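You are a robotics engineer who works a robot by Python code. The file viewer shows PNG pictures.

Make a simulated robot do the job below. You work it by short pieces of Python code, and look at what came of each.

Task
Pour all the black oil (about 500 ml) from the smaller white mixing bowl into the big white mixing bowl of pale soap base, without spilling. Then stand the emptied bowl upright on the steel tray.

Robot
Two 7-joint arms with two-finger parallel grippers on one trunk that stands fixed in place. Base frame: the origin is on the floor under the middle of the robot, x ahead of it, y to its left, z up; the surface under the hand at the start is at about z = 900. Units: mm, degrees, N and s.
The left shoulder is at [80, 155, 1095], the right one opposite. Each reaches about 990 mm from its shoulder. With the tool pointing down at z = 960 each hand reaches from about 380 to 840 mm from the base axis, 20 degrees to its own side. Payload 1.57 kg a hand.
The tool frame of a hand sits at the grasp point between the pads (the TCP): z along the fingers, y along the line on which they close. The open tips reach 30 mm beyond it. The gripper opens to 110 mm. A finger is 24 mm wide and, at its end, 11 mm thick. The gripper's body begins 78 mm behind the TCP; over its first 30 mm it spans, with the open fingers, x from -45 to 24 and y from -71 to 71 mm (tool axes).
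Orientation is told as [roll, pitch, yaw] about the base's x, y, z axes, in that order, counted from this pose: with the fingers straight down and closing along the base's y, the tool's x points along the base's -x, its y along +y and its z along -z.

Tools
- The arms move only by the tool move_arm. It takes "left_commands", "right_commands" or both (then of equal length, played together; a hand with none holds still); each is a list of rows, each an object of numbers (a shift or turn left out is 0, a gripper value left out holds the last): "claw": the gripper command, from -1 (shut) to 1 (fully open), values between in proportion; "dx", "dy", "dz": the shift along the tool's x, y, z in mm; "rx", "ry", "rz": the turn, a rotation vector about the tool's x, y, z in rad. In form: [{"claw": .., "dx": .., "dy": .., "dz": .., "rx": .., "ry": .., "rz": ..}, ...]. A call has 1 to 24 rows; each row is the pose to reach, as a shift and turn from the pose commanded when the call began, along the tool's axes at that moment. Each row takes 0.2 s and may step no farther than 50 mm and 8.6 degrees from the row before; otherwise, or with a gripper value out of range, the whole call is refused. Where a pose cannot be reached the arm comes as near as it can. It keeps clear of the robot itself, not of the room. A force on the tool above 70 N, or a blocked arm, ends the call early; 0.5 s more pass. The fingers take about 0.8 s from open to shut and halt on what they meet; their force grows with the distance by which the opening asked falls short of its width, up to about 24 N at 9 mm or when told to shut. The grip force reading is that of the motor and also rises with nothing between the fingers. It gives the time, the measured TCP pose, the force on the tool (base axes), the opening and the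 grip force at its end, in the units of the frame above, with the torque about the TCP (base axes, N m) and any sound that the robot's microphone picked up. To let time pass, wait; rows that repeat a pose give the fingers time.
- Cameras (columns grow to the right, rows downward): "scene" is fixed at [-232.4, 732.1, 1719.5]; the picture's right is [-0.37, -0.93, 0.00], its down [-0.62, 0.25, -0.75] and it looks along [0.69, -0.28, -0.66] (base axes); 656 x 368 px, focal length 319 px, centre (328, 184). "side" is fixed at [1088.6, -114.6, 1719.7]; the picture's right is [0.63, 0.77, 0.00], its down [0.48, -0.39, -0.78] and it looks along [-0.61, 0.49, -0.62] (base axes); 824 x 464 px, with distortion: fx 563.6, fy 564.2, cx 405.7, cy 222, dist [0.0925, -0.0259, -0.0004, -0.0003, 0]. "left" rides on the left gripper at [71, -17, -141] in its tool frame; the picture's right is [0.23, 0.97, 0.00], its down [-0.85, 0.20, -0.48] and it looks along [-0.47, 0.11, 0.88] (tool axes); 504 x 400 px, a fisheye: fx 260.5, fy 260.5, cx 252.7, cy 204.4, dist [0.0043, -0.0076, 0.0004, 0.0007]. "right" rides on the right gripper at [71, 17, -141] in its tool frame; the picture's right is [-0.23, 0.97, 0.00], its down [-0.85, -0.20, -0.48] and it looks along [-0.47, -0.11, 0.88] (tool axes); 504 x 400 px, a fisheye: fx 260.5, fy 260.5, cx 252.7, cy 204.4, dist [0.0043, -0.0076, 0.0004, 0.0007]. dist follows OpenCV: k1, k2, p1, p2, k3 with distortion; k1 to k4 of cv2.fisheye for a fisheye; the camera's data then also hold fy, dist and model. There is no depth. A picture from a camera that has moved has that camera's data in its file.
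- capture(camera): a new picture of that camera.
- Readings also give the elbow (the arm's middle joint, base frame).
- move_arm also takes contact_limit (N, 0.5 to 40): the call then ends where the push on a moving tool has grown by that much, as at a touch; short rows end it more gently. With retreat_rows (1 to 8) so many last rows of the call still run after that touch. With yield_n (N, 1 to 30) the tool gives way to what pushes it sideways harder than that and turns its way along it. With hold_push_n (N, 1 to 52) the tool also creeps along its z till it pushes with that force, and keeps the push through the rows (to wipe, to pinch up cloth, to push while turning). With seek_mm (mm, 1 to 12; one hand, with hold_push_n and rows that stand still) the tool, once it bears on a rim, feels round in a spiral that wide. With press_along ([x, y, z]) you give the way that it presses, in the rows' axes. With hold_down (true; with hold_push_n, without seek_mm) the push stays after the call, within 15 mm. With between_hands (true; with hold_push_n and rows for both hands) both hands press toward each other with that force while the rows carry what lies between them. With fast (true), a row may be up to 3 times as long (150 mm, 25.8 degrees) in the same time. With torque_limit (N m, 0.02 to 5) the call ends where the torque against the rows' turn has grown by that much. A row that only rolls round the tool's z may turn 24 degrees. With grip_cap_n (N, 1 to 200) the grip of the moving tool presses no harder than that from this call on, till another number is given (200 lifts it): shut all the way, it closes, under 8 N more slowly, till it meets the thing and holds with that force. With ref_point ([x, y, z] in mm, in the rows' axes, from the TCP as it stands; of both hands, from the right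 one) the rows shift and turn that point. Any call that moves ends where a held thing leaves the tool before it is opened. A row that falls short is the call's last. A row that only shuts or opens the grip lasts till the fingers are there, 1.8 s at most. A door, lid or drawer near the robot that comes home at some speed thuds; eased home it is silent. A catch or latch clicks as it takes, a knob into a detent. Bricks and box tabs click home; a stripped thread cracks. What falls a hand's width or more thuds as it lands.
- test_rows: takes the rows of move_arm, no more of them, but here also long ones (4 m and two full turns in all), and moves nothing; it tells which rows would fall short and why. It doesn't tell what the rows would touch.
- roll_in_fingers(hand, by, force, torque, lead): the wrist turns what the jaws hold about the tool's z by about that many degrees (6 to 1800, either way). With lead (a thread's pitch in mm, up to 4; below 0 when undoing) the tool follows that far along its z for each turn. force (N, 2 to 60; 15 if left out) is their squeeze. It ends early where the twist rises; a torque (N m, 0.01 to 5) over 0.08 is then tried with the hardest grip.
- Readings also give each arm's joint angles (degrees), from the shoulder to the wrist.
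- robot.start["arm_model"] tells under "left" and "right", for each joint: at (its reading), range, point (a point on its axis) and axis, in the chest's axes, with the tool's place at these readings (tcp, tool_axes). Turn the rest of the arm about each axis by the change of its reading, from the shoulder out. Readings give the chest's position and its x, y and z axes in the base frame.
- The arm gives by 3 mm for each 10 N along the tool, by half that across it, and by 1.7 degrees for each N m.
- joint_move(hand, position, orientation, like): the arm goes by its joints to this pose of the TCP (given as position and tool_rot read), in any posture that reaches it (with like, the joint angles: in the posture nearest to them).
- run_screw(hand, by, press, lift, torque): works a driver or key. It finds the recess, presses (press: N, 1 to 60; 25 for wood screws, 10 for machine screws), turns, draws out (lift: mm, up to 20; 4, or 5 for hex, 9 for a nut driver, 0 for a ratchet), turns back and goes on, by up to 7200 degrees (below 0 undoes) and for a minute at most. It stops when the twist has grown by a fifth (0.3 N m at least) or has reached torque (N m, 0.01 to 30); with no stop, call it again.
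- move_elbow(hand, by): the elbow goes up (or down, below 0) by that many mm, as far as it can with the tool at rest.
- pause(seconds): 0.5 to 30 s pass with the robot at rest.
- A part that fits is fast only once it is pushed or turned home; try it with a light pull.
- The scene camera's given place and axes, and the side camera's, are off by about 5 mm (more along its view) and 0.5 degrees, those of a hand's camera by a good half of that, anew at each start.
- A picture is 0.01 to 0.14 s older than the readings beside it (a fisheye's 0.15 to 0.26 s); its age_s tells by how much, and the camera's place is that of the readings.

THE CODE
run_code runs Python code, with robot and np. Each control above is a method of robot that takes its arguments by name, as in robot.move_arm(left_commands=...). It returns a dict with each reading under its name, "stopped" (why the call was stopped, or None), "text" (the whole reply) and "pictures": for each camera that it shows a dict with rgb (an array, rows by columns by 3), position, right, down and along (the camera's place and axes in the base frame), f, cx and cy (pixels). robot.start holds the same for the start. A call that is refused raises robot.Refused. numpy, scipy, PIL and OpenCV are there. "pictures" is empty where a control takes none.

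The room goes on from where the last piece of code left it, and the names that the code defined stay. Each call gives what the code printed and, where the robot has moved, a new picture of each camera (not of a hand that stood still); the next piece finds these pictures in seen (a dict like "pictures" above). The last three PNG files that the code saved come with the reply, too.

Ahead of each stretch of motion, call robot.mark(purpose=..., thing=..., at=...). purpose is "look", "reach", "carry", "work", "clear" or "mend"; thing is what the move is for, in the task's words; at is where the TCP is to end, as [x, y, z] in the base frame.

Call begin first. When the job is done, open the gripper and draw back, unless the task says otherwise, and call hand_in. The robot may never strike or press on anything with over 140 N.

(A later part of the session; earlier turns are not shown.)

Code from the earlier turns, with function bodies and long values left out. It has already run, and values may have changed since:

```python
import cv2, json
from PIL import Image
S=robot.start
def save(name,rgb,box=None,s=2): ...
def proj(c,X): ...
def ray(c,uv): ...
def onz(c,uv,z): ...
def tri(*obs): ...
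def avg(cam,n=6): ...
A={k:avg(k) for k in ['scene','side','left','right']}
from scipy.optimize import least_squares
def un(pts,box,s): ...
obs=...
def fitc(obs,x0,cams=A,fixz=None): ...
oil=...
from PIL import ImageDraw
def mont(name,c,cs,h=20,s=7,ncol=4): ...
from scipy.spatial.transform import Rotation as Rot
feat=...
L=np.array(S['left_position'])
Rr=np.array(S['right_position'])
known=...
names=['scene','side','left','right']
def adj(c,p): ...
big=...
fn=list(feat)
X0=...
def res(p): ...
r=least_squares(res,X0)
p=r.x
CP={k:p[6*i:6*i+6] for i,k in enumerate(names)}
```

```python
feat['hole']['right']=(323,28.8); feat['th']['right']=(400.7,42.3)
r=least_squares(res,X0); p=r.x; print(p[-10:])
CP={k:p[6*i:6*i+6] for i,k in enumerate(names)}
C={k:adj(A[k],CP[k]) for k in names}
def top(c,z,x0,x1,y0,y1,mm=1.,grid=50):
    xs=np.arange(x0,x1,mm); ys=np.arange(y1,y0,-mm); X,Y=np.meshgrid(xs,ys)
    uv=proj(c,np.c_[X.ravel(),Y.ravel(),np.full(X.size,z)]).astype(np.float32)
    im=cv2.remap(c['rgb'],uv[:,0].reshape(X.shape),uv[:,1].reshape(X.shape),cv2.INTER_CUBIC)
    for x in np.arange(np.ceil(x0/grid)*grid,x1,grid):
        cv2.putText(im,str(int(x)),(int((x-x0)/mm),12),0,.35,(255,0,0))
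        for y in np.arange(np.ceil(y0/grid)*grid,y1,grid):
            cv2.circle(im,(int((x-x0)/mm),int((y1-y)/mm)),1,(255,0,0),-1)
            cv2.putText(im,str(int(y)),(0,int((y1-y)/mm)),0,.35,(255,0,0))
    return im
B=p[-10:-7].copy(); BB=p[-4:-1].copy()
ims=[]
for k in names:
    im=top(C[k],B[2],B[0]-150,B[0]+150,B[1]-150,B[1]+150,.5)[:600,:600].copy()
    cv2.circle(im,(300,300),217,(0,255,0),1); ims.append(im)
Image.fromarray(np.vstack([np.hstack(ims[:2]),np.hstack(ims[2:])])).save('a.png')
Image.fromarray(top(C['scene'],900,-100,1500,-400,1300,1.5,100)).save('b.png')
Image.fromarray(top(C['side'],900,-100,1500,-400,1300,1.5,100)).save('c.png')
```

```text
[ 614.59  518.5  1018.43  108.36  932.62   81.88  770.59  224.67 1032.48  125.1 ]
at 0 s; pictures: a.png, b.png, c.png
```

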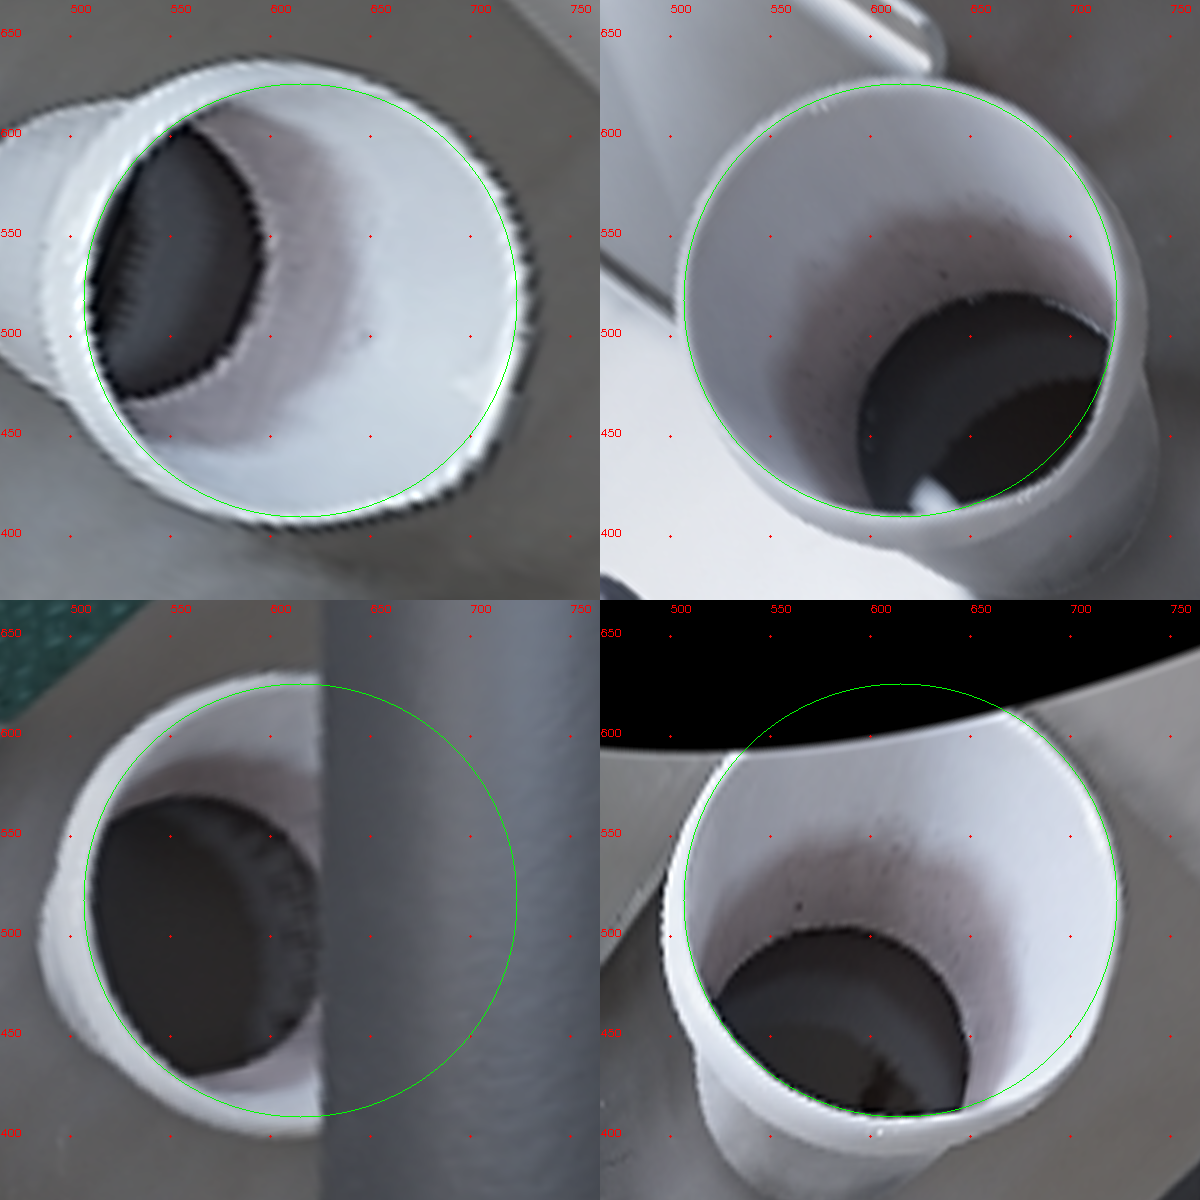

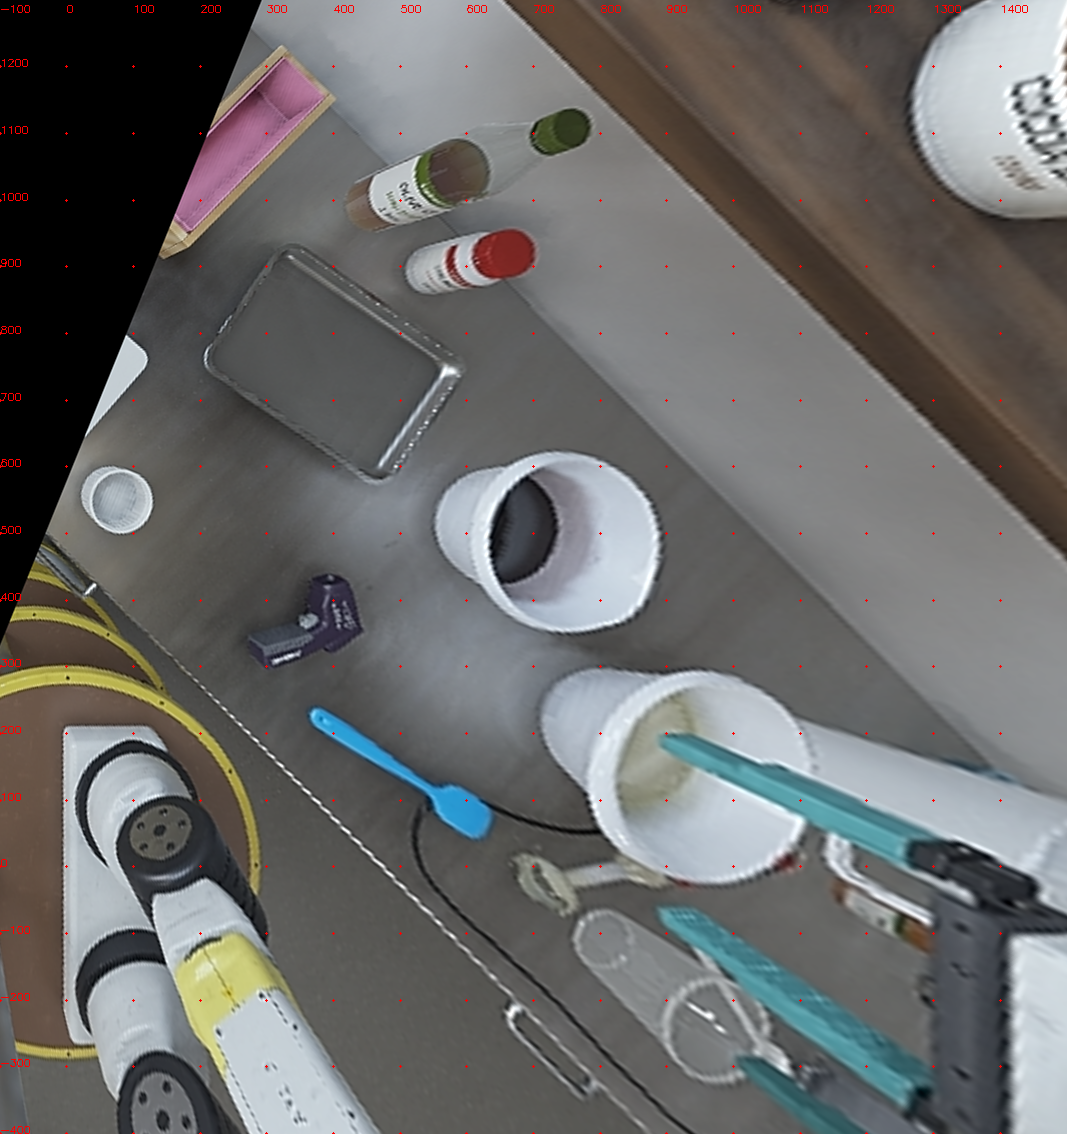

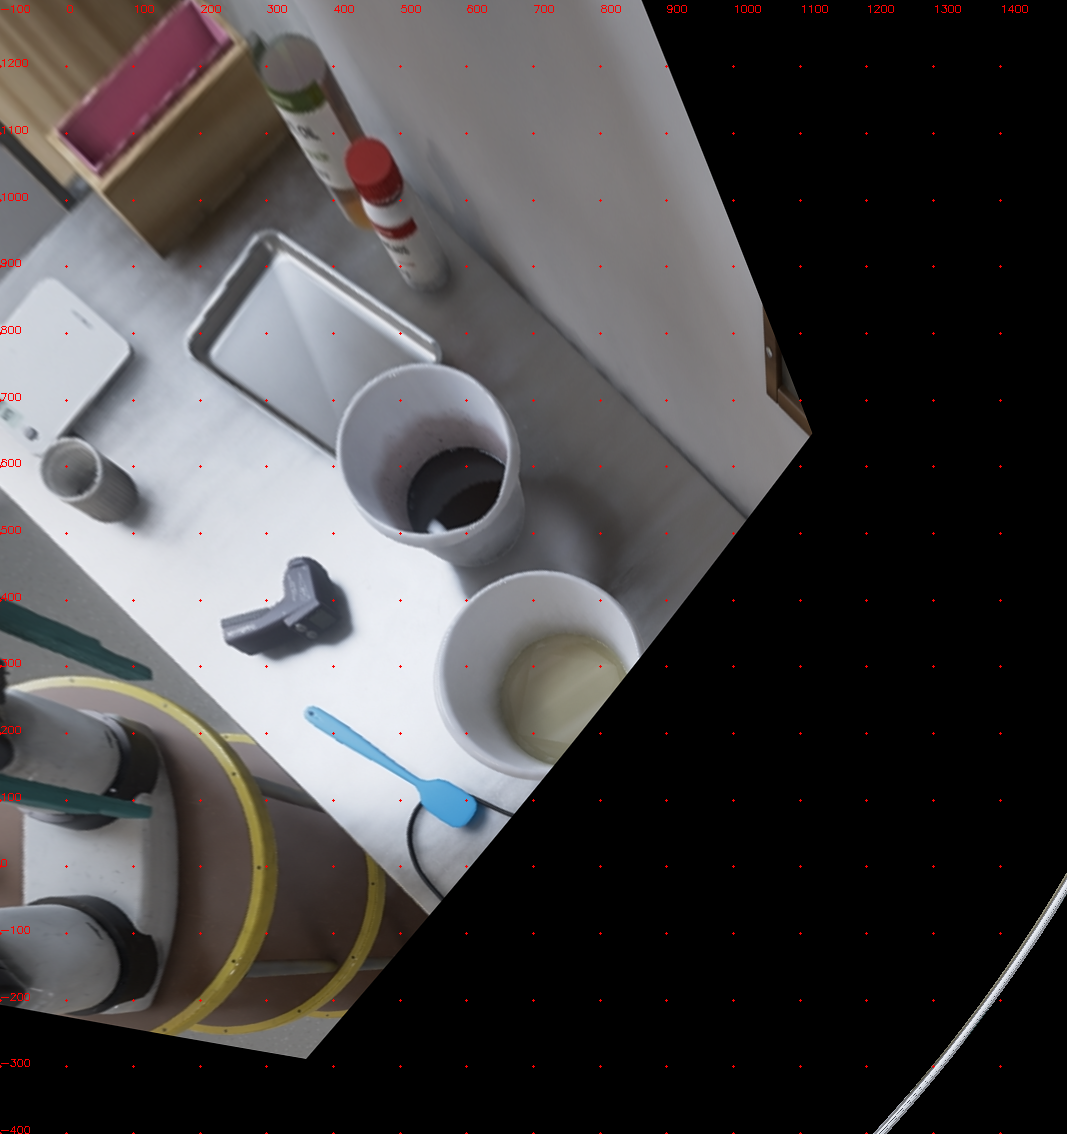

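```python
def onplane(c,uv,n,d):
    r=ray(c,uv); n=np.array(n,float); t=(d-c['position']@n)/(r@n); return c['position']+r*t[:,None]
print('wall',onz(C['side'],[(650,290),(703,460)],900),onz(C['scene'],[(205,196),(310,97)],900))
sb=onplane(C['side'],[(775,63),(768,82),(717,149)],[1,1,0],1540); print('shelf back',sb)
print('shelf front',onz(C['side'],[(537,57),(526,0)],sb[0,2]),onz(C['side'],[(535,75)],sb[1,2]))
tr=onz(C['scene'],[(231,214.5),(289.5,225.5),(250.7,315.7),(180.7,298.5)],917); print(tr,tr.mean(0))
soap=un([(237,600),(270,460),(370,365),(540,330),(700,370),(830,500),(880,620),(862,730),(262,735)],(340,314),5)
f=lambda q:np.linalg.norm(onz(C['side'],soap,q[0])[:,:2]-BB[:2],axis=1)-q[1]
rr=least_squares(f,[960,100]); print('soap',rr.x,rr.fun)
print('lip',tri((C['side'],un([(600,682)],(435,210),7)[0]),(C['scene'],un([(615,175)],(245,135),10)[0]),(C['right'],un([(400,915)],(404,75),8)[0])))
fl={'side':un([(92,380),(105,450),(150,520),(250,610),(340,660),(900,635),(960,570),(992,470)],(435,210),7),
'scene':un([(122,410),(150,490),(230,565),(330,600),(440,610),(560,595),(690,535),(765,455),(790,380)],(245,135),10),
'right':un([(600,98),(520,120),(440,178),(360,280),(305,420),(282,560)],(404,75),8),
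'left':un([(108,420),(150,310),(260,200),(420,130),(560,112),(740,152),(880,240),(968,400),(945,560)],(205,195),9)}
f=lambda q:np.concatenate([np.linalg.norm(onz(C[k],v,q[0])[:,:2]-B[:2],axis=1)-q[1] for k,v in fl.items()])
rr=least_squares(f,[1008,116]); print('flange',rr.x,rr.fun)
sil={'side':un([(192,580),(215,660),(260,735),(340,795),(440,835),(540,846),(650,828),(740,780),(815,690)],(435,210),7),
'scene':un([(240,585),(275,640),(350,695),(460,716),(570,692),(660,630),(705,545)],(245,135),10),
'right':un([(425,174),(350,192),(270,255),(212,360),(192,480),(215,610),(275,705)],(404,75),8)}
for z in range(900,1001,10):
    print(z,{k:np.linalg.norm(onz(C[k],v,z)[:,:2]-B[:2],axis=1).round(0) for k,v in sil.items()})
save('a.png',A['scene']['rgb'],(290,0,480,170),6)
save('b.png',A['side']['rgb'],(100,0,420,290),3.5)
```

```text
wall [[ 767.    771.57  900.  ]
 [1010.75  518.36  900.  ]] [[ 724.31  822.63  900.  ]
 [1329.41  190.97  900.  ]]
shelf back [[ 827.26  712.74 1404.39]
 [ 829.81  710.19 1380.06]
 [ 790.65  749.35 1244.47]]
shelf front [[ 614.45  501.64 1404.39]
 [ 445.89  667.38 1404.39]] [[ 617.32  499.86 1380.06]]
[[577.67 748.68 917.  ]
 [456.02 577.57 917.  ]
 [199.37 761.38 917.  ]
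 [317.43 926.25 917.  ]] [387.62 753.47 917.  ]
soap [957.86  92.79] [-2.63  0.05  0.26 -1.56  0.46 -0.01  3.29  1.18 -1.03]
lip (array([ 700. ,  438.2, 1019.2]), [array([-3.5,  0.1]), array([-2. , -1.1]), array([-1.4, -0.6])])
flange [1005.99  117.35] [-1.85 -0.95 -1.96 -2.3  -2.04 -0.63 -0.91 -1.3  -0.05 -0.91  1.09  1.09  1.05  1.41 -0.38 -1.75 -1.01  0.44 -0.06  0.25  1.82  1.3   0.09  0.86  0.73  0.24
  0.19  0.91 -0.3   0.56  2.04  2.32]
900 {'side': array([86., 76., 72., 67., 65., 65., 68., 75., 89.]), 'scene': array([90., 77., 68., 63., 63., 71., 88.]), 'right': array([85., 76., 69., 67., 69., 75., 88.])}
910 {'side': array([84., 78., 77., 75., 74., 74., 75., 77., 87.]), 'scene': array([88., 79., 75., 73., 71., 75., 86.]), 'right': array([84., 78., 76., 75., 76., 79., 87.])}
920 {'side': array([84., 81., 83., 83., 83., 82., 81., 81., 86.]), 'scene': array([87., 82., 82., 83., 81., 80., 85.]), 'right': array([84., 82., 83., 83., 83., 83., 86.])}
930 {'side': array([84., 85., 89., 91., 92., 91., 89., 86., 86.]), 'scene': array([87., 86., 90., 92., 90., 86., 85.]), 'right': array([85., 87., 90., 91., 91., 88., 87.])}
940 {'side': array([ 86.,  90.,  96.,  99., 101.,  99.,  96.,  91.,  88.]), 'scene': array([ 88.,  91.,  98., 102.,  99.,  93.,  87.]), 'right': array([88., 92., 97., 99., 98., 93., 89.])}
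950 {'side': array([ 89.,  95., 103., 107., 109., 108., 104.,  97.,  90.]), 'scene': array([ 91.,  97., 107., 112., 109., 100.,  90.]), 'right': array([ 91.,  97., 104., 107., 106.,  99.,  92.])}
960 {'side': array([ 92., 101., 111., 116., 118., 117., 112., 104.,  93.]), 'scene': array([ 95., 104., 116., 122., 118., 108.,  94.]), 'right': array([ 95., 103., 112., 115., 114., 106.,  95.])}
970 {'side': array([ 97., 108., 118., 124., 127., 126., 120., 111.,  98.]), 'scene': array([100., 111., 125., 131., 128., 116.,  99.]), 'right': array([100., 110., 119., 123., 121., 112., 100.])}
980 {'side': array([102., 115., 126., 133., 136., 134., 128., 118., 103.]), 'scene': array([106., 119., 134., 141., 137., 125., 105.]), 'right': array([105., 117., 127., 131., 129., 119., 105.])}
990 {'side': array([108., 122., 134., 141., 145., 143., 137., 126., 108.]), 'scene': array([112., 127., 144., 151., 147., 133., 112.]), 'right': array([111., 124., 135., 139., 137., 126., 110.])}
1000 {'side': array([115., 129., 142., 150., 153., 152., 145., 133., 115.]), 'scene': array([119., 136., 153., 161., 157., 142., 119.]), 'right': array([117., 131., 142., 147., 145., 134., 116.])}
at 0 s; pictures: a.png, b.png
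```

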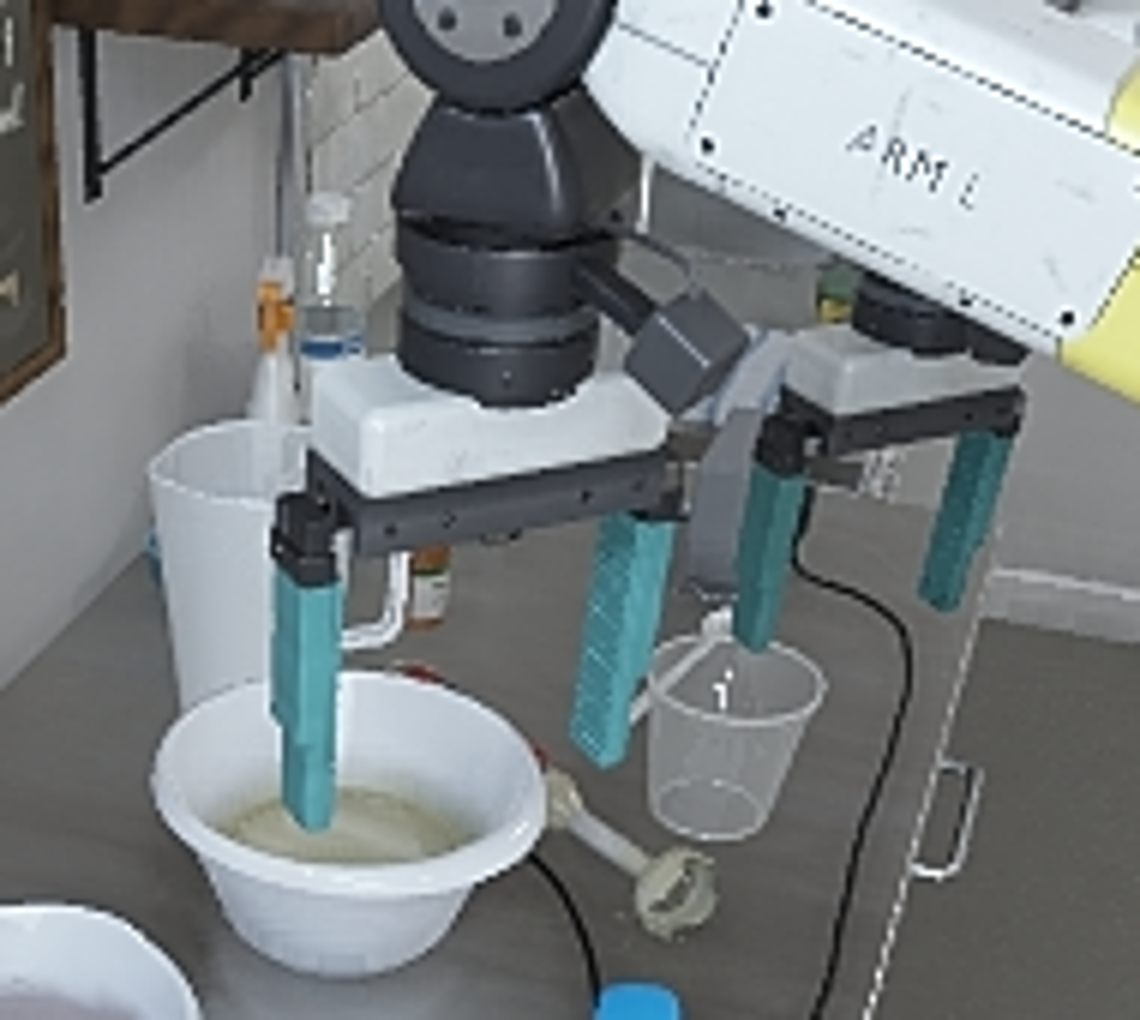

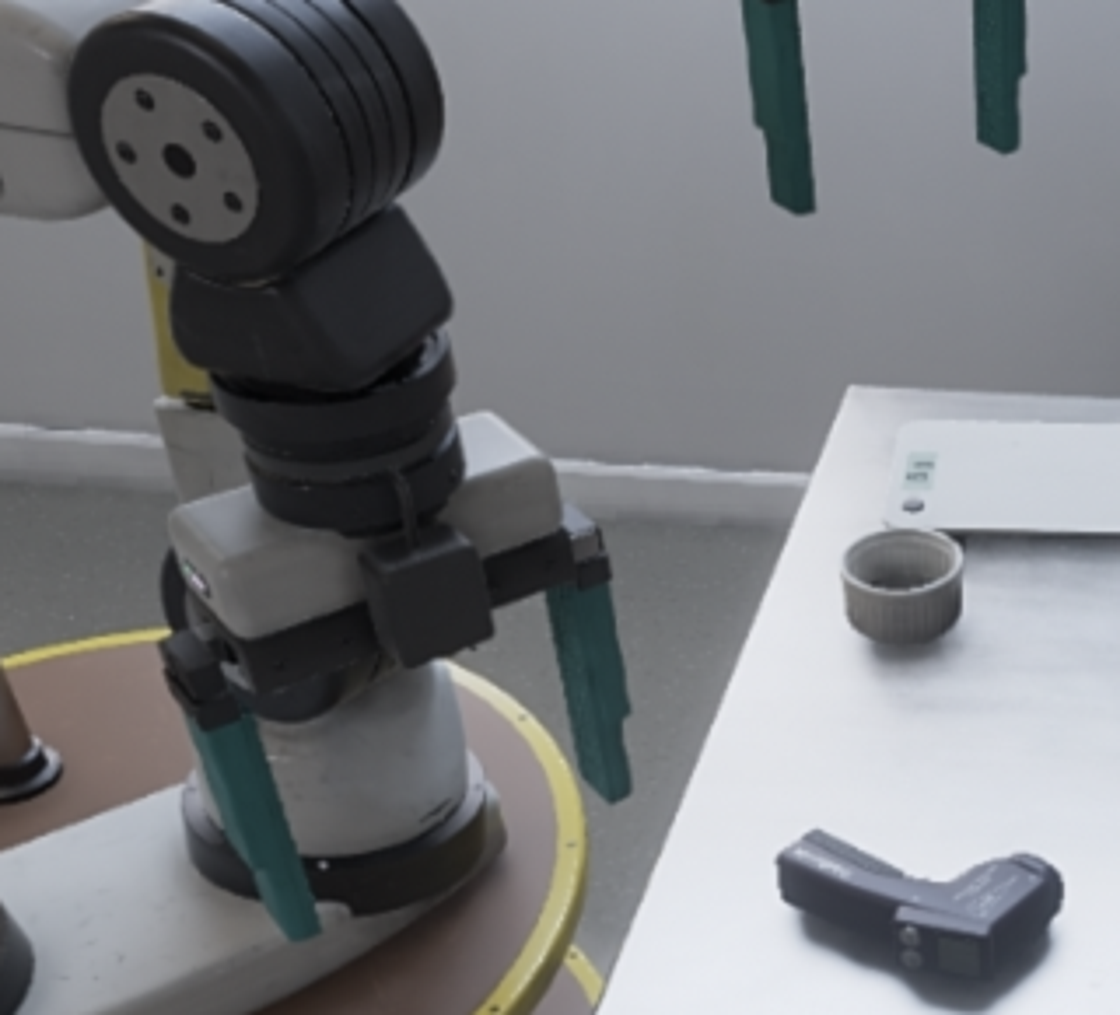

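```python
R0=np.diag([-1.,1,-1])
def T(R,p):
    M=np.eye(4);M[:3,:3]=R;M[:3,3]=p;return M
def pose(r,h='left'): return T(Rot.from_euler('xyz',r[h+'_tool_rot'],degrees=True).as_matrix()@R0,r[h+'_position'])
def Rz(a): return Rot.from_euler('z',a,degrees=True).as_matrix()
def Ry(a): return Rot.from_euler('y',a,degrees=True).as_matrix()
def row(T0,T1,claw=None):
    D=np.linalg.inv(T0)@T1; v=Rot.from_matrix(D[:3,:3]).as_rotvec()
    d=dict(zip(['dx','dy','dz','rx','ry','rz'],map(float,[*D[:3,3],*v])))
    if claw is not None: d['claw']=float(claw)
    return d
al=np.radians(26)
G=T(np.array([[0,-1,0],[-np.cos(al),0,-np.sin(al)],[np.sin(al),0,-np.cos(al)]]).T,[-97.4,0,82.3])
LIP=np.array([119,0,117.])
def bowl(xyz,psi,th=0): return T(Rz(psi)@Ry(th),xyz)
def bylip(lip,psi,th):
    R=Rz(psi)@Ry(th); return T(R,np.array(lip)-R@LIP)
cmd={'left':pose(S),'right':pose(S,'right')}
PSI=-45
Tg=bowl([B[0],B[1],900],PSI)@G
Tpre=Tg@T(np.eye(3),[0,0,-110])
# volume model
prof_z=np.array([3,6,12,20,32.6,116]);prof_r=np.array([55,66,73,78,82,104.5])
g=np.mgrid[-120:120:2.,-120:120:2.,3:118:1.].reshape(3,-1).T+[1,1,.5]
g=g[np.hypot(g[:,0],g[:,1])<np.interp(g[:,2],prof_z,prof_r)]
print('vol at 32.6',(g[:,2]<32.6).sum()*4/1000)
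for th in range(35,90,5):
    up=Ry(th)[2]; print(th,(g@up<np.array([115,0,115])@up).sum()*4/1000,end='; ')
print()
TR=T(cmd['right'][:3,:3],[480,-220,1265])
for psi in [-75,-90,-105,-120]:
    s=Rz(psi)[:,0]
    seq=[Tpre,Tg,bowl([B[0],B[1],940],PSI)@G,bowl([700,470,970],(PSI+psi)/2,10)@G]+[bylip(np.r_[(BB-55*s)[:2],z],psi,th)@G for th,z in [(40,1100),(60,1080),(80,1065),(95,1060),(105,1060),(112,1060)]]
    try:
        t=robot.test_rows(left_commands=[row(cmd['left'],x) for x in seq],right_commands=[row(cmd['right'],TR)]*len(seq))
        print(psi,t['text'])
    except Exception as e: print(psi,e)
```

```text
vol at 32.6 530.88
35 715.32; 40 501.312; 45 335.496; 50 208.8; 55 114.264; 60 47.896; 65 8.8; 70 0.0; 75 0.0; 80 0.0; 85 0.0; 
-75 left hand would fall short: row 5, 6, 7, 8, 9, 10 (row 5: the arm is stretched; short by 108.0 mm and 21.0 degrees; no clear posture reaches the last pose from here; it does with the tool turned by [21.0, 4.0, -21.0] degrees about the base axes)
-90 left hand would fall short: row 4, 5, 6, 7, 8 (row 4: the arm is stretched; short by 9.0 mm and 2.0 degrees; no clear posture reaches the last pose from here; it does with the tool turned by [11.0, -1.0, -11.0] degrees about the base axes)
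-105 left hand would fall short: row 4, 5, 6, 7 (row 4: the arm is stretched; short by 32.0 mm and 7.0 degrees; another posture of the arm reaches the last pose)
-120 left hand would fall short: row 4, 5, 6, 7 (row 4: the arm is stretched; short by 49.0 mm and 12.0 degrees; no clear posture reaches the last pose from here; it does with the tool turned by [1.0, 1.0, 15.0] degrees about the base axes)
at 0 s; pictures: scene, side
```

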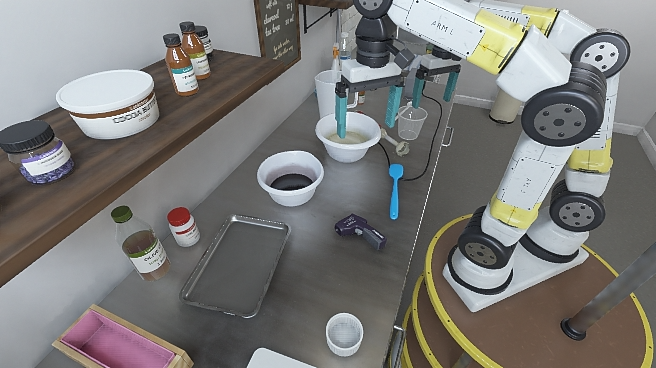

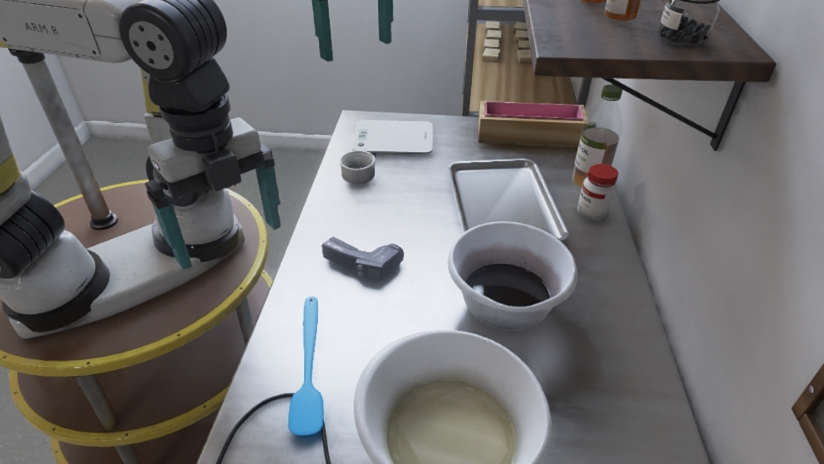

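```python
AM=S['arm_model']['left']; CH=T(np.array(S['chest axes']).T,S['chest position'])
def fk(q,AM=AM):
    M=np.eye(4); pts=[]
    for i in range(7):
        a=np.array(AM['axis'][i]); a=a/np.linalg.norm(a); pt=np.array(AM['point'][i])
        pts.append((CH@M@np.r_[pt,1])[:3])
        R=Rot.from_rotvec(a*np.radians(q[i]-AM['at'][i])).as_matrix(); M=M@T(R,pt-R@pt)
    return CH@M@T(np.array(AM['tool_axes']).T,AM['tcp']),np.array(pts)
Tq,pts=fk(S['left_joint angles']); print(Tq,pts)
SH=pts[1]; l1=np.linalg.norm(pts[3]-pts[1]); l2=np.linalg.norm(pts[5]-pts[3]); print(l1,l2)
for j4 in [2,10,20,30,40]:
    q=list(S['left_joint angles']); q[3]=j4; pp=fk(q)[1]; print(j4,np.linalg.norm(pp[5]-pp[1]))
def GG(gam): return T(Rz(gam),[0,0,0])@G   # gam: turn from the point opposite the lip, toward the robot
def load(th):
    up=Ry(th)[2]; h=g@up; lim=min(np.sort(h)[125000],np.array([115,0,115])@up+5); m=h<lim
    mo=m.sum()*4e-6*.92; mb=.15
    c=(mo*(g[m].mean(0) if m.any() else 0)+mb*np.array([0,0,55.]))/(mo+mb)
    return c,-up*9.81*(mo+mb)
LD={th:load(th) for th in [0,20,40,45,55,70,90,105]}
for gam in [0,30,45,60,90]:
    Gx=GG(gam); print('gam',gam)
    for th,(c,F) in LD.items():
        pin=(Gx@[0,0,-32,1])[:3]; M=Gx[:3,:3].T@np.cross(c-pin,F)/1000
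        out=[]
        for psi in [-45,-60,-75,-90]:
            s=Rz(psi)[:,0]; X=bylip(np.r_[(BB-55*s)[:2],np.interp(th,[0,40,60,80,95],[1130,1100,1080,1065,1060])],psi,th)@Gx
            w=X[:3,3]-243*X[:3,2]; d=np.linalg.norm(w-SH); out.append((int(d),int(np.degrees(np.arccos((w-SH)@X[:3,2]/d)))))
        print(' ',th,M,out)
```

```text
[[  -1.      0.      0.    298.85]
 [   0.      1.      0.    414.26]
 [  -0.      0.     -1.   1369.76]
 [   0.      0.      0.      1.  ]] [[  80.18  131.27  946.59]
 [  80.2   155.2  1094.67]
 [  61.26  163.57 1210.49]
 [  47.85  206.31 1484.09]
 [ 120.02  271.78 1550.23]
 [ 298.35  414.05 1612.76]
 [ 298.47  414.16 1542.76]]
394.0893778167887 349.95099274138437
2 741.2586660959487
10 743.9353113788911
20 742.2024524855372
30 734.8410992181215
40 721.9078902847046
gam 0
  0 [-0.66  0.    0.  ] [(583, 106), (675, 110), (766, 114), (851, 117)]
  20 [-0.57  0.    0.  ] [(633, 116), (701, 115), (771, 114), (837, 113)]
  40 [-0.39  0.    0.  ] [(691, 125), (731, 120), (774, 114), (816, 110)]
  45 [-0.3  0.   0. ] [(706, 127), (738, 121), (774, 114), (809, 109)]
  55 [-0.09  0.    0.  ] [(735, 131), (753, 122), (774, 114), (794, 107)]
  70 [0.02 0.   0.  ] [(778, 135), (777, 125), (775, 115), (773, 105)]
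  90 [0.08 0.   0.  ] [(833, 139), (809, 128), (781, 116), (751, 103)]
  105 [0.12 0.   0.  ] [(870, 141), (833, 129), (789, 116), (740, 103)]
gam 30
  0 [-0.66 -0.    0.  ] [(495, 97), (577, 100), (666, 103), (755, 107)]
  20 [-0.57  0.08  0.09] [(551, 109), (606, 106), (671, 104), (740, 103)]
  40 [-0.41  0.15  0.17] [(615, 118), (639, 111), (674, 104), (716, 99)]
  45 [-0.31  0.15  0.16] [(630, 120), (647, 112), (674, 104), (709, 98)]
  55 [-0.1   0.11  0.1 ] [(660, 124), (663, 114), (674, 104), (693, 96)]
  70 [0.01 0.07 0.05] [(706, 128), (688, 116), (676, 105), (671, 93)]
  90 [0.07 0.07 0.06] [(762, 132), (722, 119), (682, 105), (647, 92)]
  105 [0.11 0.07 0.05] [(798, 133), (746, 120), (691, 106), (635, 92)]
gam 45
  0 [-0.66  0.    0.  ] [(465, 94), (536, 95), (618, 98), (704, 102)]
  20 [-0.58  0.11  0.13] [(523, 106), (566, 102), (623, 99), (688, 97)]
  40 [-0.43  0.21  0.24] [(586, 116), (599, 107), (626, 99), (664, 93)]
  45 [-0.33  0.21  0.23] [(601, 118), (607, 108), (626, 99), (656, 92)]
  55 [-0.12  0.15  0.14] [(631, 121), (623, 110), (626, 99), (640, 90)]
  70 [-0.    0.1   0.07] [(674, 125), (647, 112), (628, 99), (618, 87)]
  90 [0.06 0.1  0.08] [(727, 129), (680, 115), (634, 100), (595, 85)]
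  105 [0.1  0.1  0.08] [(761, 129), (703, 116), (642, 101), (585, 85)]
gam 60
  0 [-0.66  0.   -0.  ] [(452, 93), (505, 92), (577, 93), (656, 96)]
  20 [-0.6   0.13  0.15] [(509, 105), (536, 98), (581, 94), (639, 92)]
  40 [-0.45  0.25  0.29] [(569, 114), (568, 104), (584, 94), (614, 87)]
  45 [-0.36  0.25  0.28] [(583, 116), (575, 105), (584, 94), (607, 86)]
  55 [-0.14  0.19  0.17] [(610, 119), (590, 107), (584, 94), (592, 83)]
  70 [-0.02  0.12  0.09] [(650, 123), (613, 109), (586, 95), (571, 81)]
  90 [0.04 0.13 0.1 ] [(698, 126), (643, 111), (592, 96), (550, 79)]
  105 [0.08 0.12 0.09] [(728, 126), (664, 112), (600, 97), (541, 79)]
gam 90
  0 [-0.66 -0.    0.  ] [(478, 96), (494, 91), (532, 88), (586, 88)]
  20 [-0.63  0.15  0.18] [(527, 107), (520, 97), (534, 88), (566, 82)]
  40 [-0.51  0.29  0.33] [(574, 115), (547, 102), (536, 89), (543, 77)]
  45 [-0.42  0.29  0.32] [(584, 116), (552, 102), (536, 88), (537, 76)]
  55 [-0.19  0.22  0.2 ] [(604, 119), (564, 104), (536, 89), (525, 73)]
  70 [-0.06  0.14  0.11] [(632, 122), (581, 106), (538, 89), (509, 71)]
  90 [-0.    0.15  0.11] [(663, 123), (601, 107), (544, 90), (497, 71)]
  105 [0.04 0.14 0.11] [(680, 121), (613, 107), (549, 91), (494, 72)]
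at 0 s; pictures: none, as the robot has not moved
```

```python
Gx=GG(35)
Tg=bowl([B[0],B[1],900],PSI)@Gx
Tpre=Tg@T(np.eye(3),[0,0,-100])
TRAY=tr.mean(0)
print(Tg,Tpre[:3,3])
for psi in [-70,-75,-80,-85,-90]:
    s=Rz(psi)[:,0]
    seq=[Tpre,Tg,bowl([B[0],B[1],940],PSI)@Gx,bowl([680,460,990],(PSI+psi)/2,10)@Gx]+[bylip(np.r_[(BB-55*s)[:2],z],psi,th)@Gx for th,z in [(40,1100),(60,1080),(80,1065),(95,1060),(110,1060),(50,1110)]]+[bowl([620,500,990],-55,0)@Gx,bowl([TRAY[0],TRAY[1],950],-45)@Gx,bowl([TRAY[0],TRAY[1],900],-45)@Gx]
    try:
        t=robot.test_rows(left_commands=[row(cmd['left'],x) for x in seq],right_commands=[row(cmd['right'],TR)]*len(seq))
        print(psi,t['text'])
        if psi==-80:
            print(t.keys()); print('right stays:',robot.test_rows(left_commands=[row(cmd['left'],x) for x in seq])['text'])
            for x in seq: print(x[:3,3],x[:3,3]-243*x[:3,2])
    except Exception as e: print(psi,e)
```

```text
[[ -0.17  -0.89   0.43 518.67]
 [ -0.98   0.16  -0.08 535.41]
 [  0.    -0.44  -0.9  982.3 ]
 [  0.     0.     0.     1.  ]] [ 475.5   543.02 1072.18]
-70 every row is in reach
-75 every row is in reach
-80 every row is in reach
dict_keys(['stopped', 'text', 'every row is in reach', 'pictures'])
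right stays: left hand would fall short: row 8, 9, 10 (row 8: the arm would meet the other arm; short by 43.0 mm and 13.0 degrees; another posture of the arm reaches the last pose)
[ 475.5   543.02 1072.18] [ 370.6   561.52 1290.59]
[518.67 535.41 982.3 ] [ 413.77  553.91 1200.71]
[ 518.67  535.41 1022.3 ] [ 413.77  553.91 1240.71]
[ 600.76  491.22 1084.9 ] [ 524.4   505.59 1315.15]
[ 675.71  441.06 1201.2 ] [ 628.31  358.02 1424.59]
[ 683.55  396.61 1234.8 ] [ 648.64  242.69 1419.58]
[ 694.1   336.78 1254.74] [ 668.64  129.27 1378.6 ]
[ 703.03  286.11 1261.05] [ 681.96   53.74 1328.95]
[ 712.17  234.29 1258.67] [ 692.82   -7.83 1265.96]
[ 679.22  421.14 1239.97] [ 638.36  301.   1447.21]
[ 528.47  533.31 1072.3 ] [ 428.37  569.75 1290.71]
[ 291.7   770.38 1032.3 ] [ 186.8   788.88 1250.71]
[291.7  770.38 982.3 ] [ 186.8   788.88 1200.71]
-85 every row is in reach
-90 every row is in reach
at 0 s; pictures: scene, side
```

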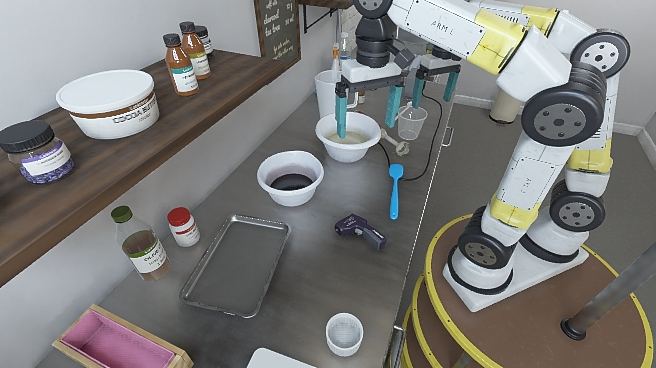

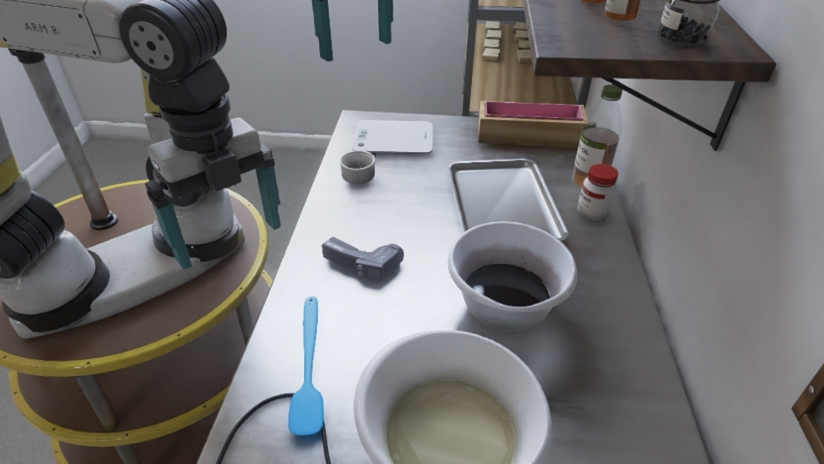

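```python
from scipy.spatial.transform import Slerp
def ss(t): t=np.clip(t,0,1); return t*t*(3-2*t)
def interp(T0,T1,s,ctrl=None):
    R=Slerp([0,1],Rot.from_matrix([T0[:3,:3],T1[:3,:3]]))(s).as_matrix()
    p=(1-s)*T0[:3,3]+s*T1[:3,3] if ctrl is None else (1-s)**2*T0[:3,3]+2*s*(1-s)*np.array(ctrl)+s*s*T1[:3,3]
    return T(R,p)
def shelf_d(p):
    a=max(0,(1113-p[0]-p[1])/2**.5); b=max(0,(p[0]-p[1]-118)/2**.5); c=max(0,1380-p[2]); return np.sqrt(a*a+b*b+c*c)
def shelf_min(Ts): return min(shelf_d(x[:3,3]-k*x[:3,2]) for x in Ts for k in (100,170,243))
def go(Ts,claws=None,right=None,**kw):
    if claws is None or np.isscalar(claws): claws=[claws]*len(Ts)
    a={'left_commands':[row(cmd['left'],x,c) for x,c in zip(Ts,claws)]}
    if right is not None: a['right_commands']=[row(cmd['right'],x) for x in right]
    r=robot.move_arm(**a,**kw)
    cmd['left']=Ts[-1] if not r['stopped'] else pose(r)
    if right is not None: cmd['right']=right[-1]
    print(r['text']); print('cmd',Ts[-1][:3,3],Rot.from_matrix(Ts[-1][:3,:3]@R0).as_euler('xyz',degrees=True))
    return r
n=16; sv=[ss((i+1)/n) for i in range(n)]
Ts=[interp(cmd['left'],Tpre,s,Tpre[:3,3]-140*Tpre[:3,2]) for s in sv]
print(shelf_min(Ts)); assert shelf_min(Ts)>120
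robot.mark(purpose='reach',thing='smaller white mixing bowl',at=Tpre[:3,3].tolist())
r=go(Ts,[1-1.05*s for s in sv],right=[interp(cmd['right'],TR,s) for s in sv])
```

```text
129.19396653703276
time: 4.5
left_position: [474.6, 542.3, 1072.5]
left_tool_rot: [-26.0, -0.1, 80.1]
left_force: [-0.7, 0.1, 0.3]
left_moment: [0.0, 0.0, -0.01]
left_gripper_width: 53.1
left_grasp_force: 0.0
left_joint angles: [36.8, 14.8, -18.6, 100.7, 30.4, 49.8, 7.2]
left_elbow: [180.5, 303.9, 1445.2]
right_position: [478.8, -220.5, 1265.0]
right_tool_rot: [-0.1, 0.2, 0.0]
right_force: [0.1, 0.0, 0.7]
right_moment: [0.0, -0.02, 0.02]
right_gripper_width: 110.1
right_grasp_force: 0.1
right_joint angles: [-12.3, 1.1, -12.5, 90.7, -9.0, 88.1, 0.1]
right_elbow: [128.6, -215.0, 1479.2]
left joints allow a turn about the tool's z of: [190.0, -190.0]
right joints allow a turn about the tool's z of: [170.0, -170.0]
chest position: [82.8, 0.9, 1094.4]
chest axes: [[1.0, 0.0, -0.0024], [0.0, 1.0, -0.0007], [0.0024, 0.0007, 1.0]]
cmd [ 475.5   543.02 1072.18] [-26.   0.  80.]
at 4 s; pictures: scene, right, left, side
```

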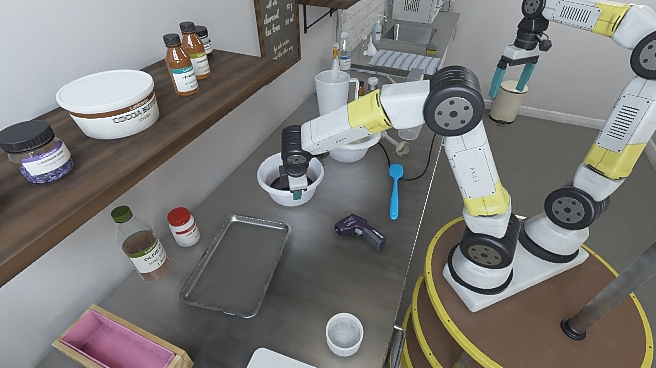

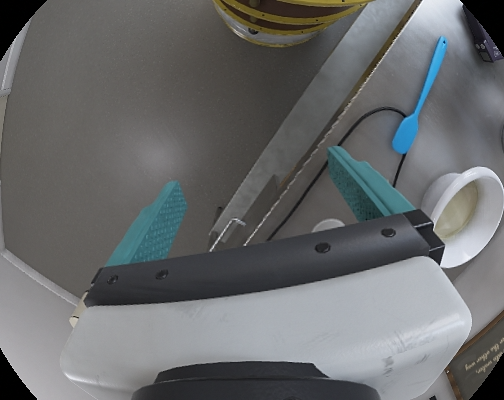

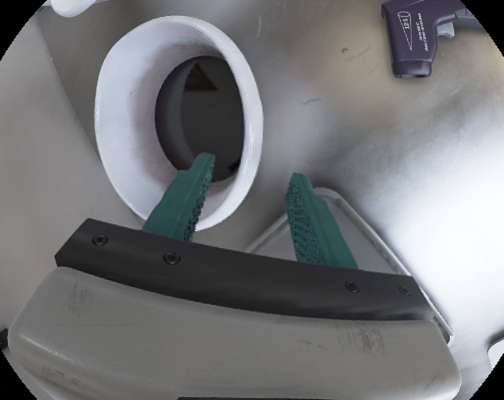

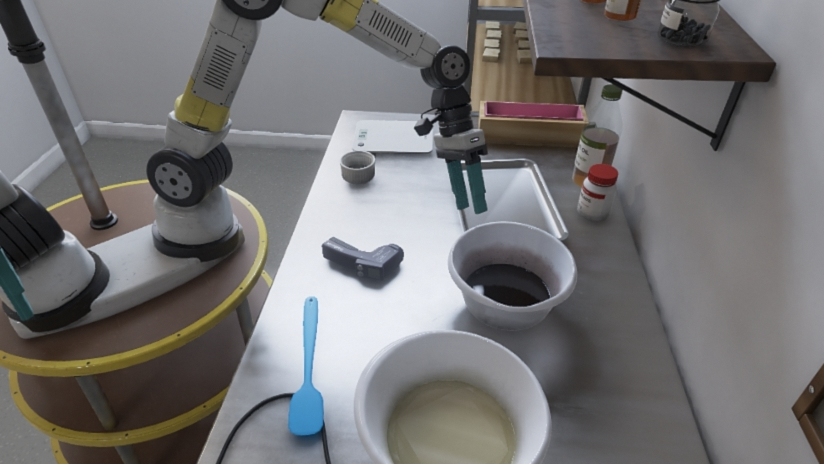

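```python
def circ(c,rad,n=72):
    a=np.linspace(0,2*np.pi,n,endpoint=False); return np.c_[c[0]+rad*np.cos(a),c[1]+rad*np.sin(a),np.full(n,c[2])]
def tp(M,X): return np.atleast_2d(X)@M[:3,:3].T+M[:3,3]
def over(name,c,sets,box,s):
    im=Image.fromarray(c['rgb']).crop(box); im=im.resize((int(im.width*s),int(im.height*s)),Image.BICUBIC); d=ImageDraw.Draw(im)
    for X,col in zip(sets,['red','lime','yellow','cyan','magenta','orange']):
        for u,v in (proj(c,X)-box[:2]+.5)*s: d.ellipse((u-1.5,v-1.5,u+1.5,v+1.5),fill=col)
    im.save(name)
Lc=avg('left',3); Sc=adj(avg('side',3),CP['side']); Rc=avg('right',3)
Tm=pose(r); w=53.1/2
tips=tp(Tm,[[x,y,z] for x in(-12,12) for y in(-w,w) for z in (30,15,0,-15,-30)])
sets=[circ(B,108.4),circ([B[0],B[1],1006],117.3),circ([B[0],B[1],932.6],82),tips]
over('a.png',Lc,sets,(80,0,360,260),4)
over('b.png',Sc,sets,(410,130,600,340),5)
over('c.png',Rc,[circ(BB,125)],(404,150,504,280),6)
```

```text
at 4 s; pictures: a.png, b.png, c.png
```

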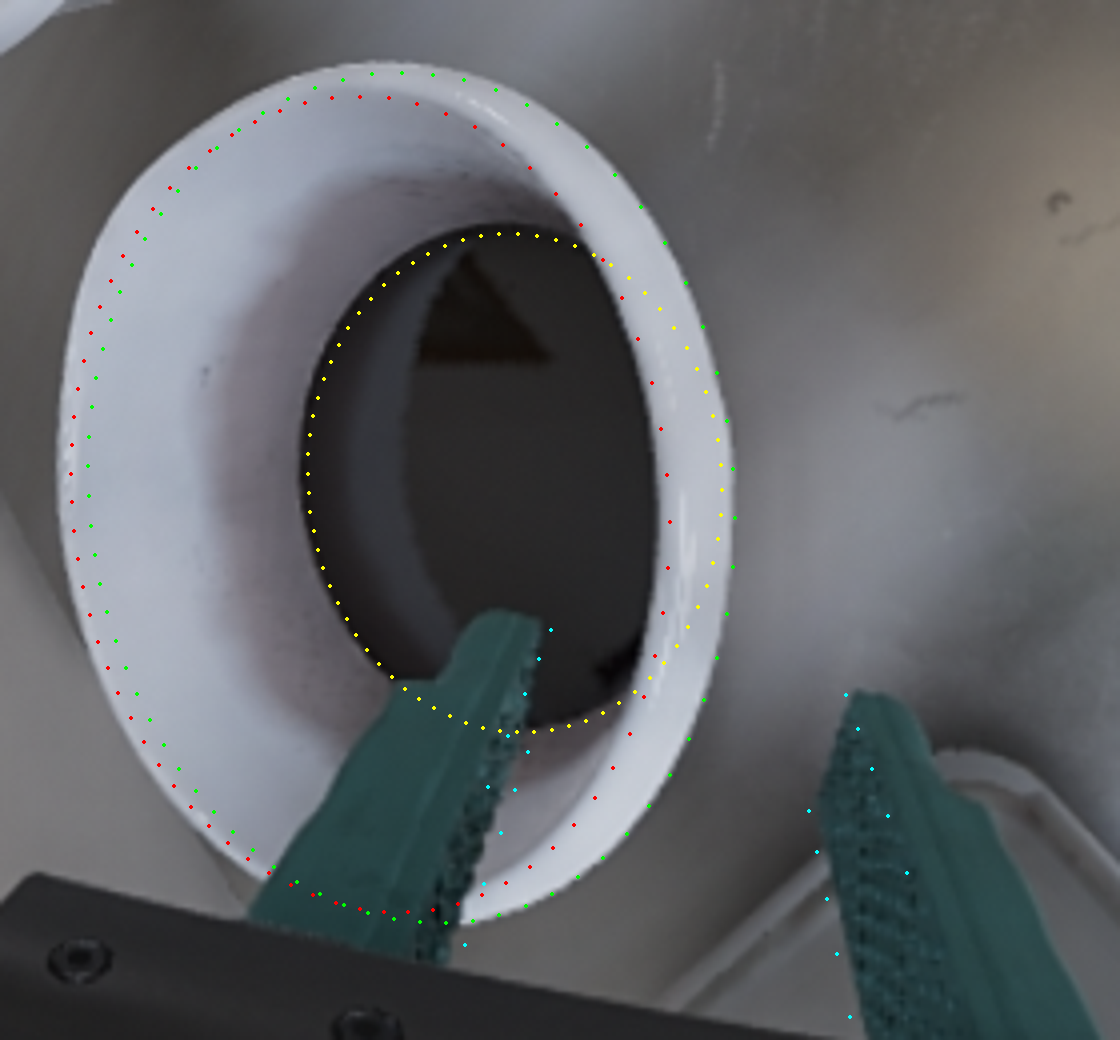

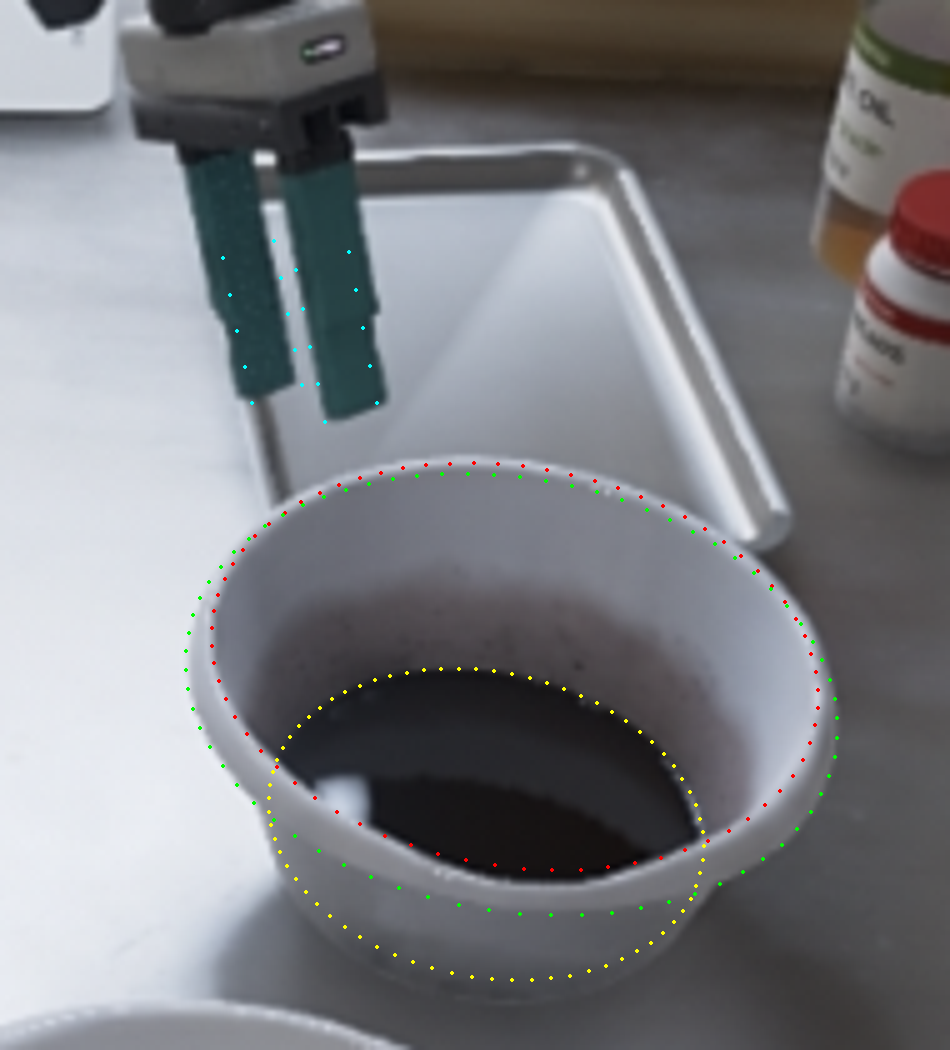

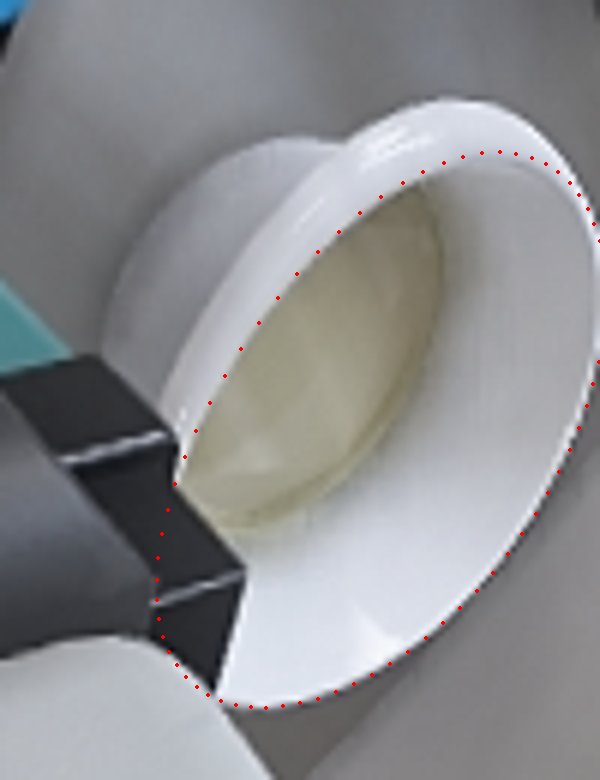

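```python
Tg=bowl([B[0]+1.5,B[1]-1,900],PSI)@Gx
robot.mark(purpose='reach',thing='smaller white mixing bowl',at=Tg[:3,3].tolist())
n=7
r=go([interp(cmd['left'],Tg,ss((i+1)/n)) for i in range(n)])
Lc=avg('left',3); Sc=adj(avg('side',3),CP['side'])
over('a.png',Lc,sets[:3],(0,0,504,330),2.5)
over('b.png',Sc,sets[:3],(410,160,600,340),5)
```

```text
time: 6.2
left_position: [518.9, 532.2, 982.9]
left_tool_rot: [-26.1, -0.2, 80.1]
left_force: [0.8, -0.5, 0.0]
left_moment: [0.01, 0.04, -0.01]
left_gripper_width: 53.1
left_grasp_force: 0.0
left_joint angles: [37.0, 24.5, -14.6, 102.2, 37.3, 39.2, 2.3]
left_elbow: [230.4, 334.6, 1413.0]
right_position: [478.7, -220.2, 1265.4]
right_tool_rot: [-0.1, 0.2, 0.0]
right_force: [0.8, 0.0, -0.2]
right_moment: [0.02, 0.0, 0.01]
right_gripper_width: 110.1
right_grasp_force: 0.1
right_joint angles: [-12.3, 1.1, -12.5, 90.7, -9.0, 88.2, 0.1]
right_elbow: [128.6, -215.0, 1479.2]
left joints allow a turn about the tool's z of: [250.0, -190.0]
chest position: [83.1, 1.0, 1094.4]
chest axes: [[1.0, 0.0, -0.0026], [0.0, 1.0, -0.0008], [0.0026, 0.0008, 1.0]]
cmd [520.17 534.41 982.3 ] [-26.   0.  80.]
at 6 s; pictures: scene, left, side, a.png, b.png
```

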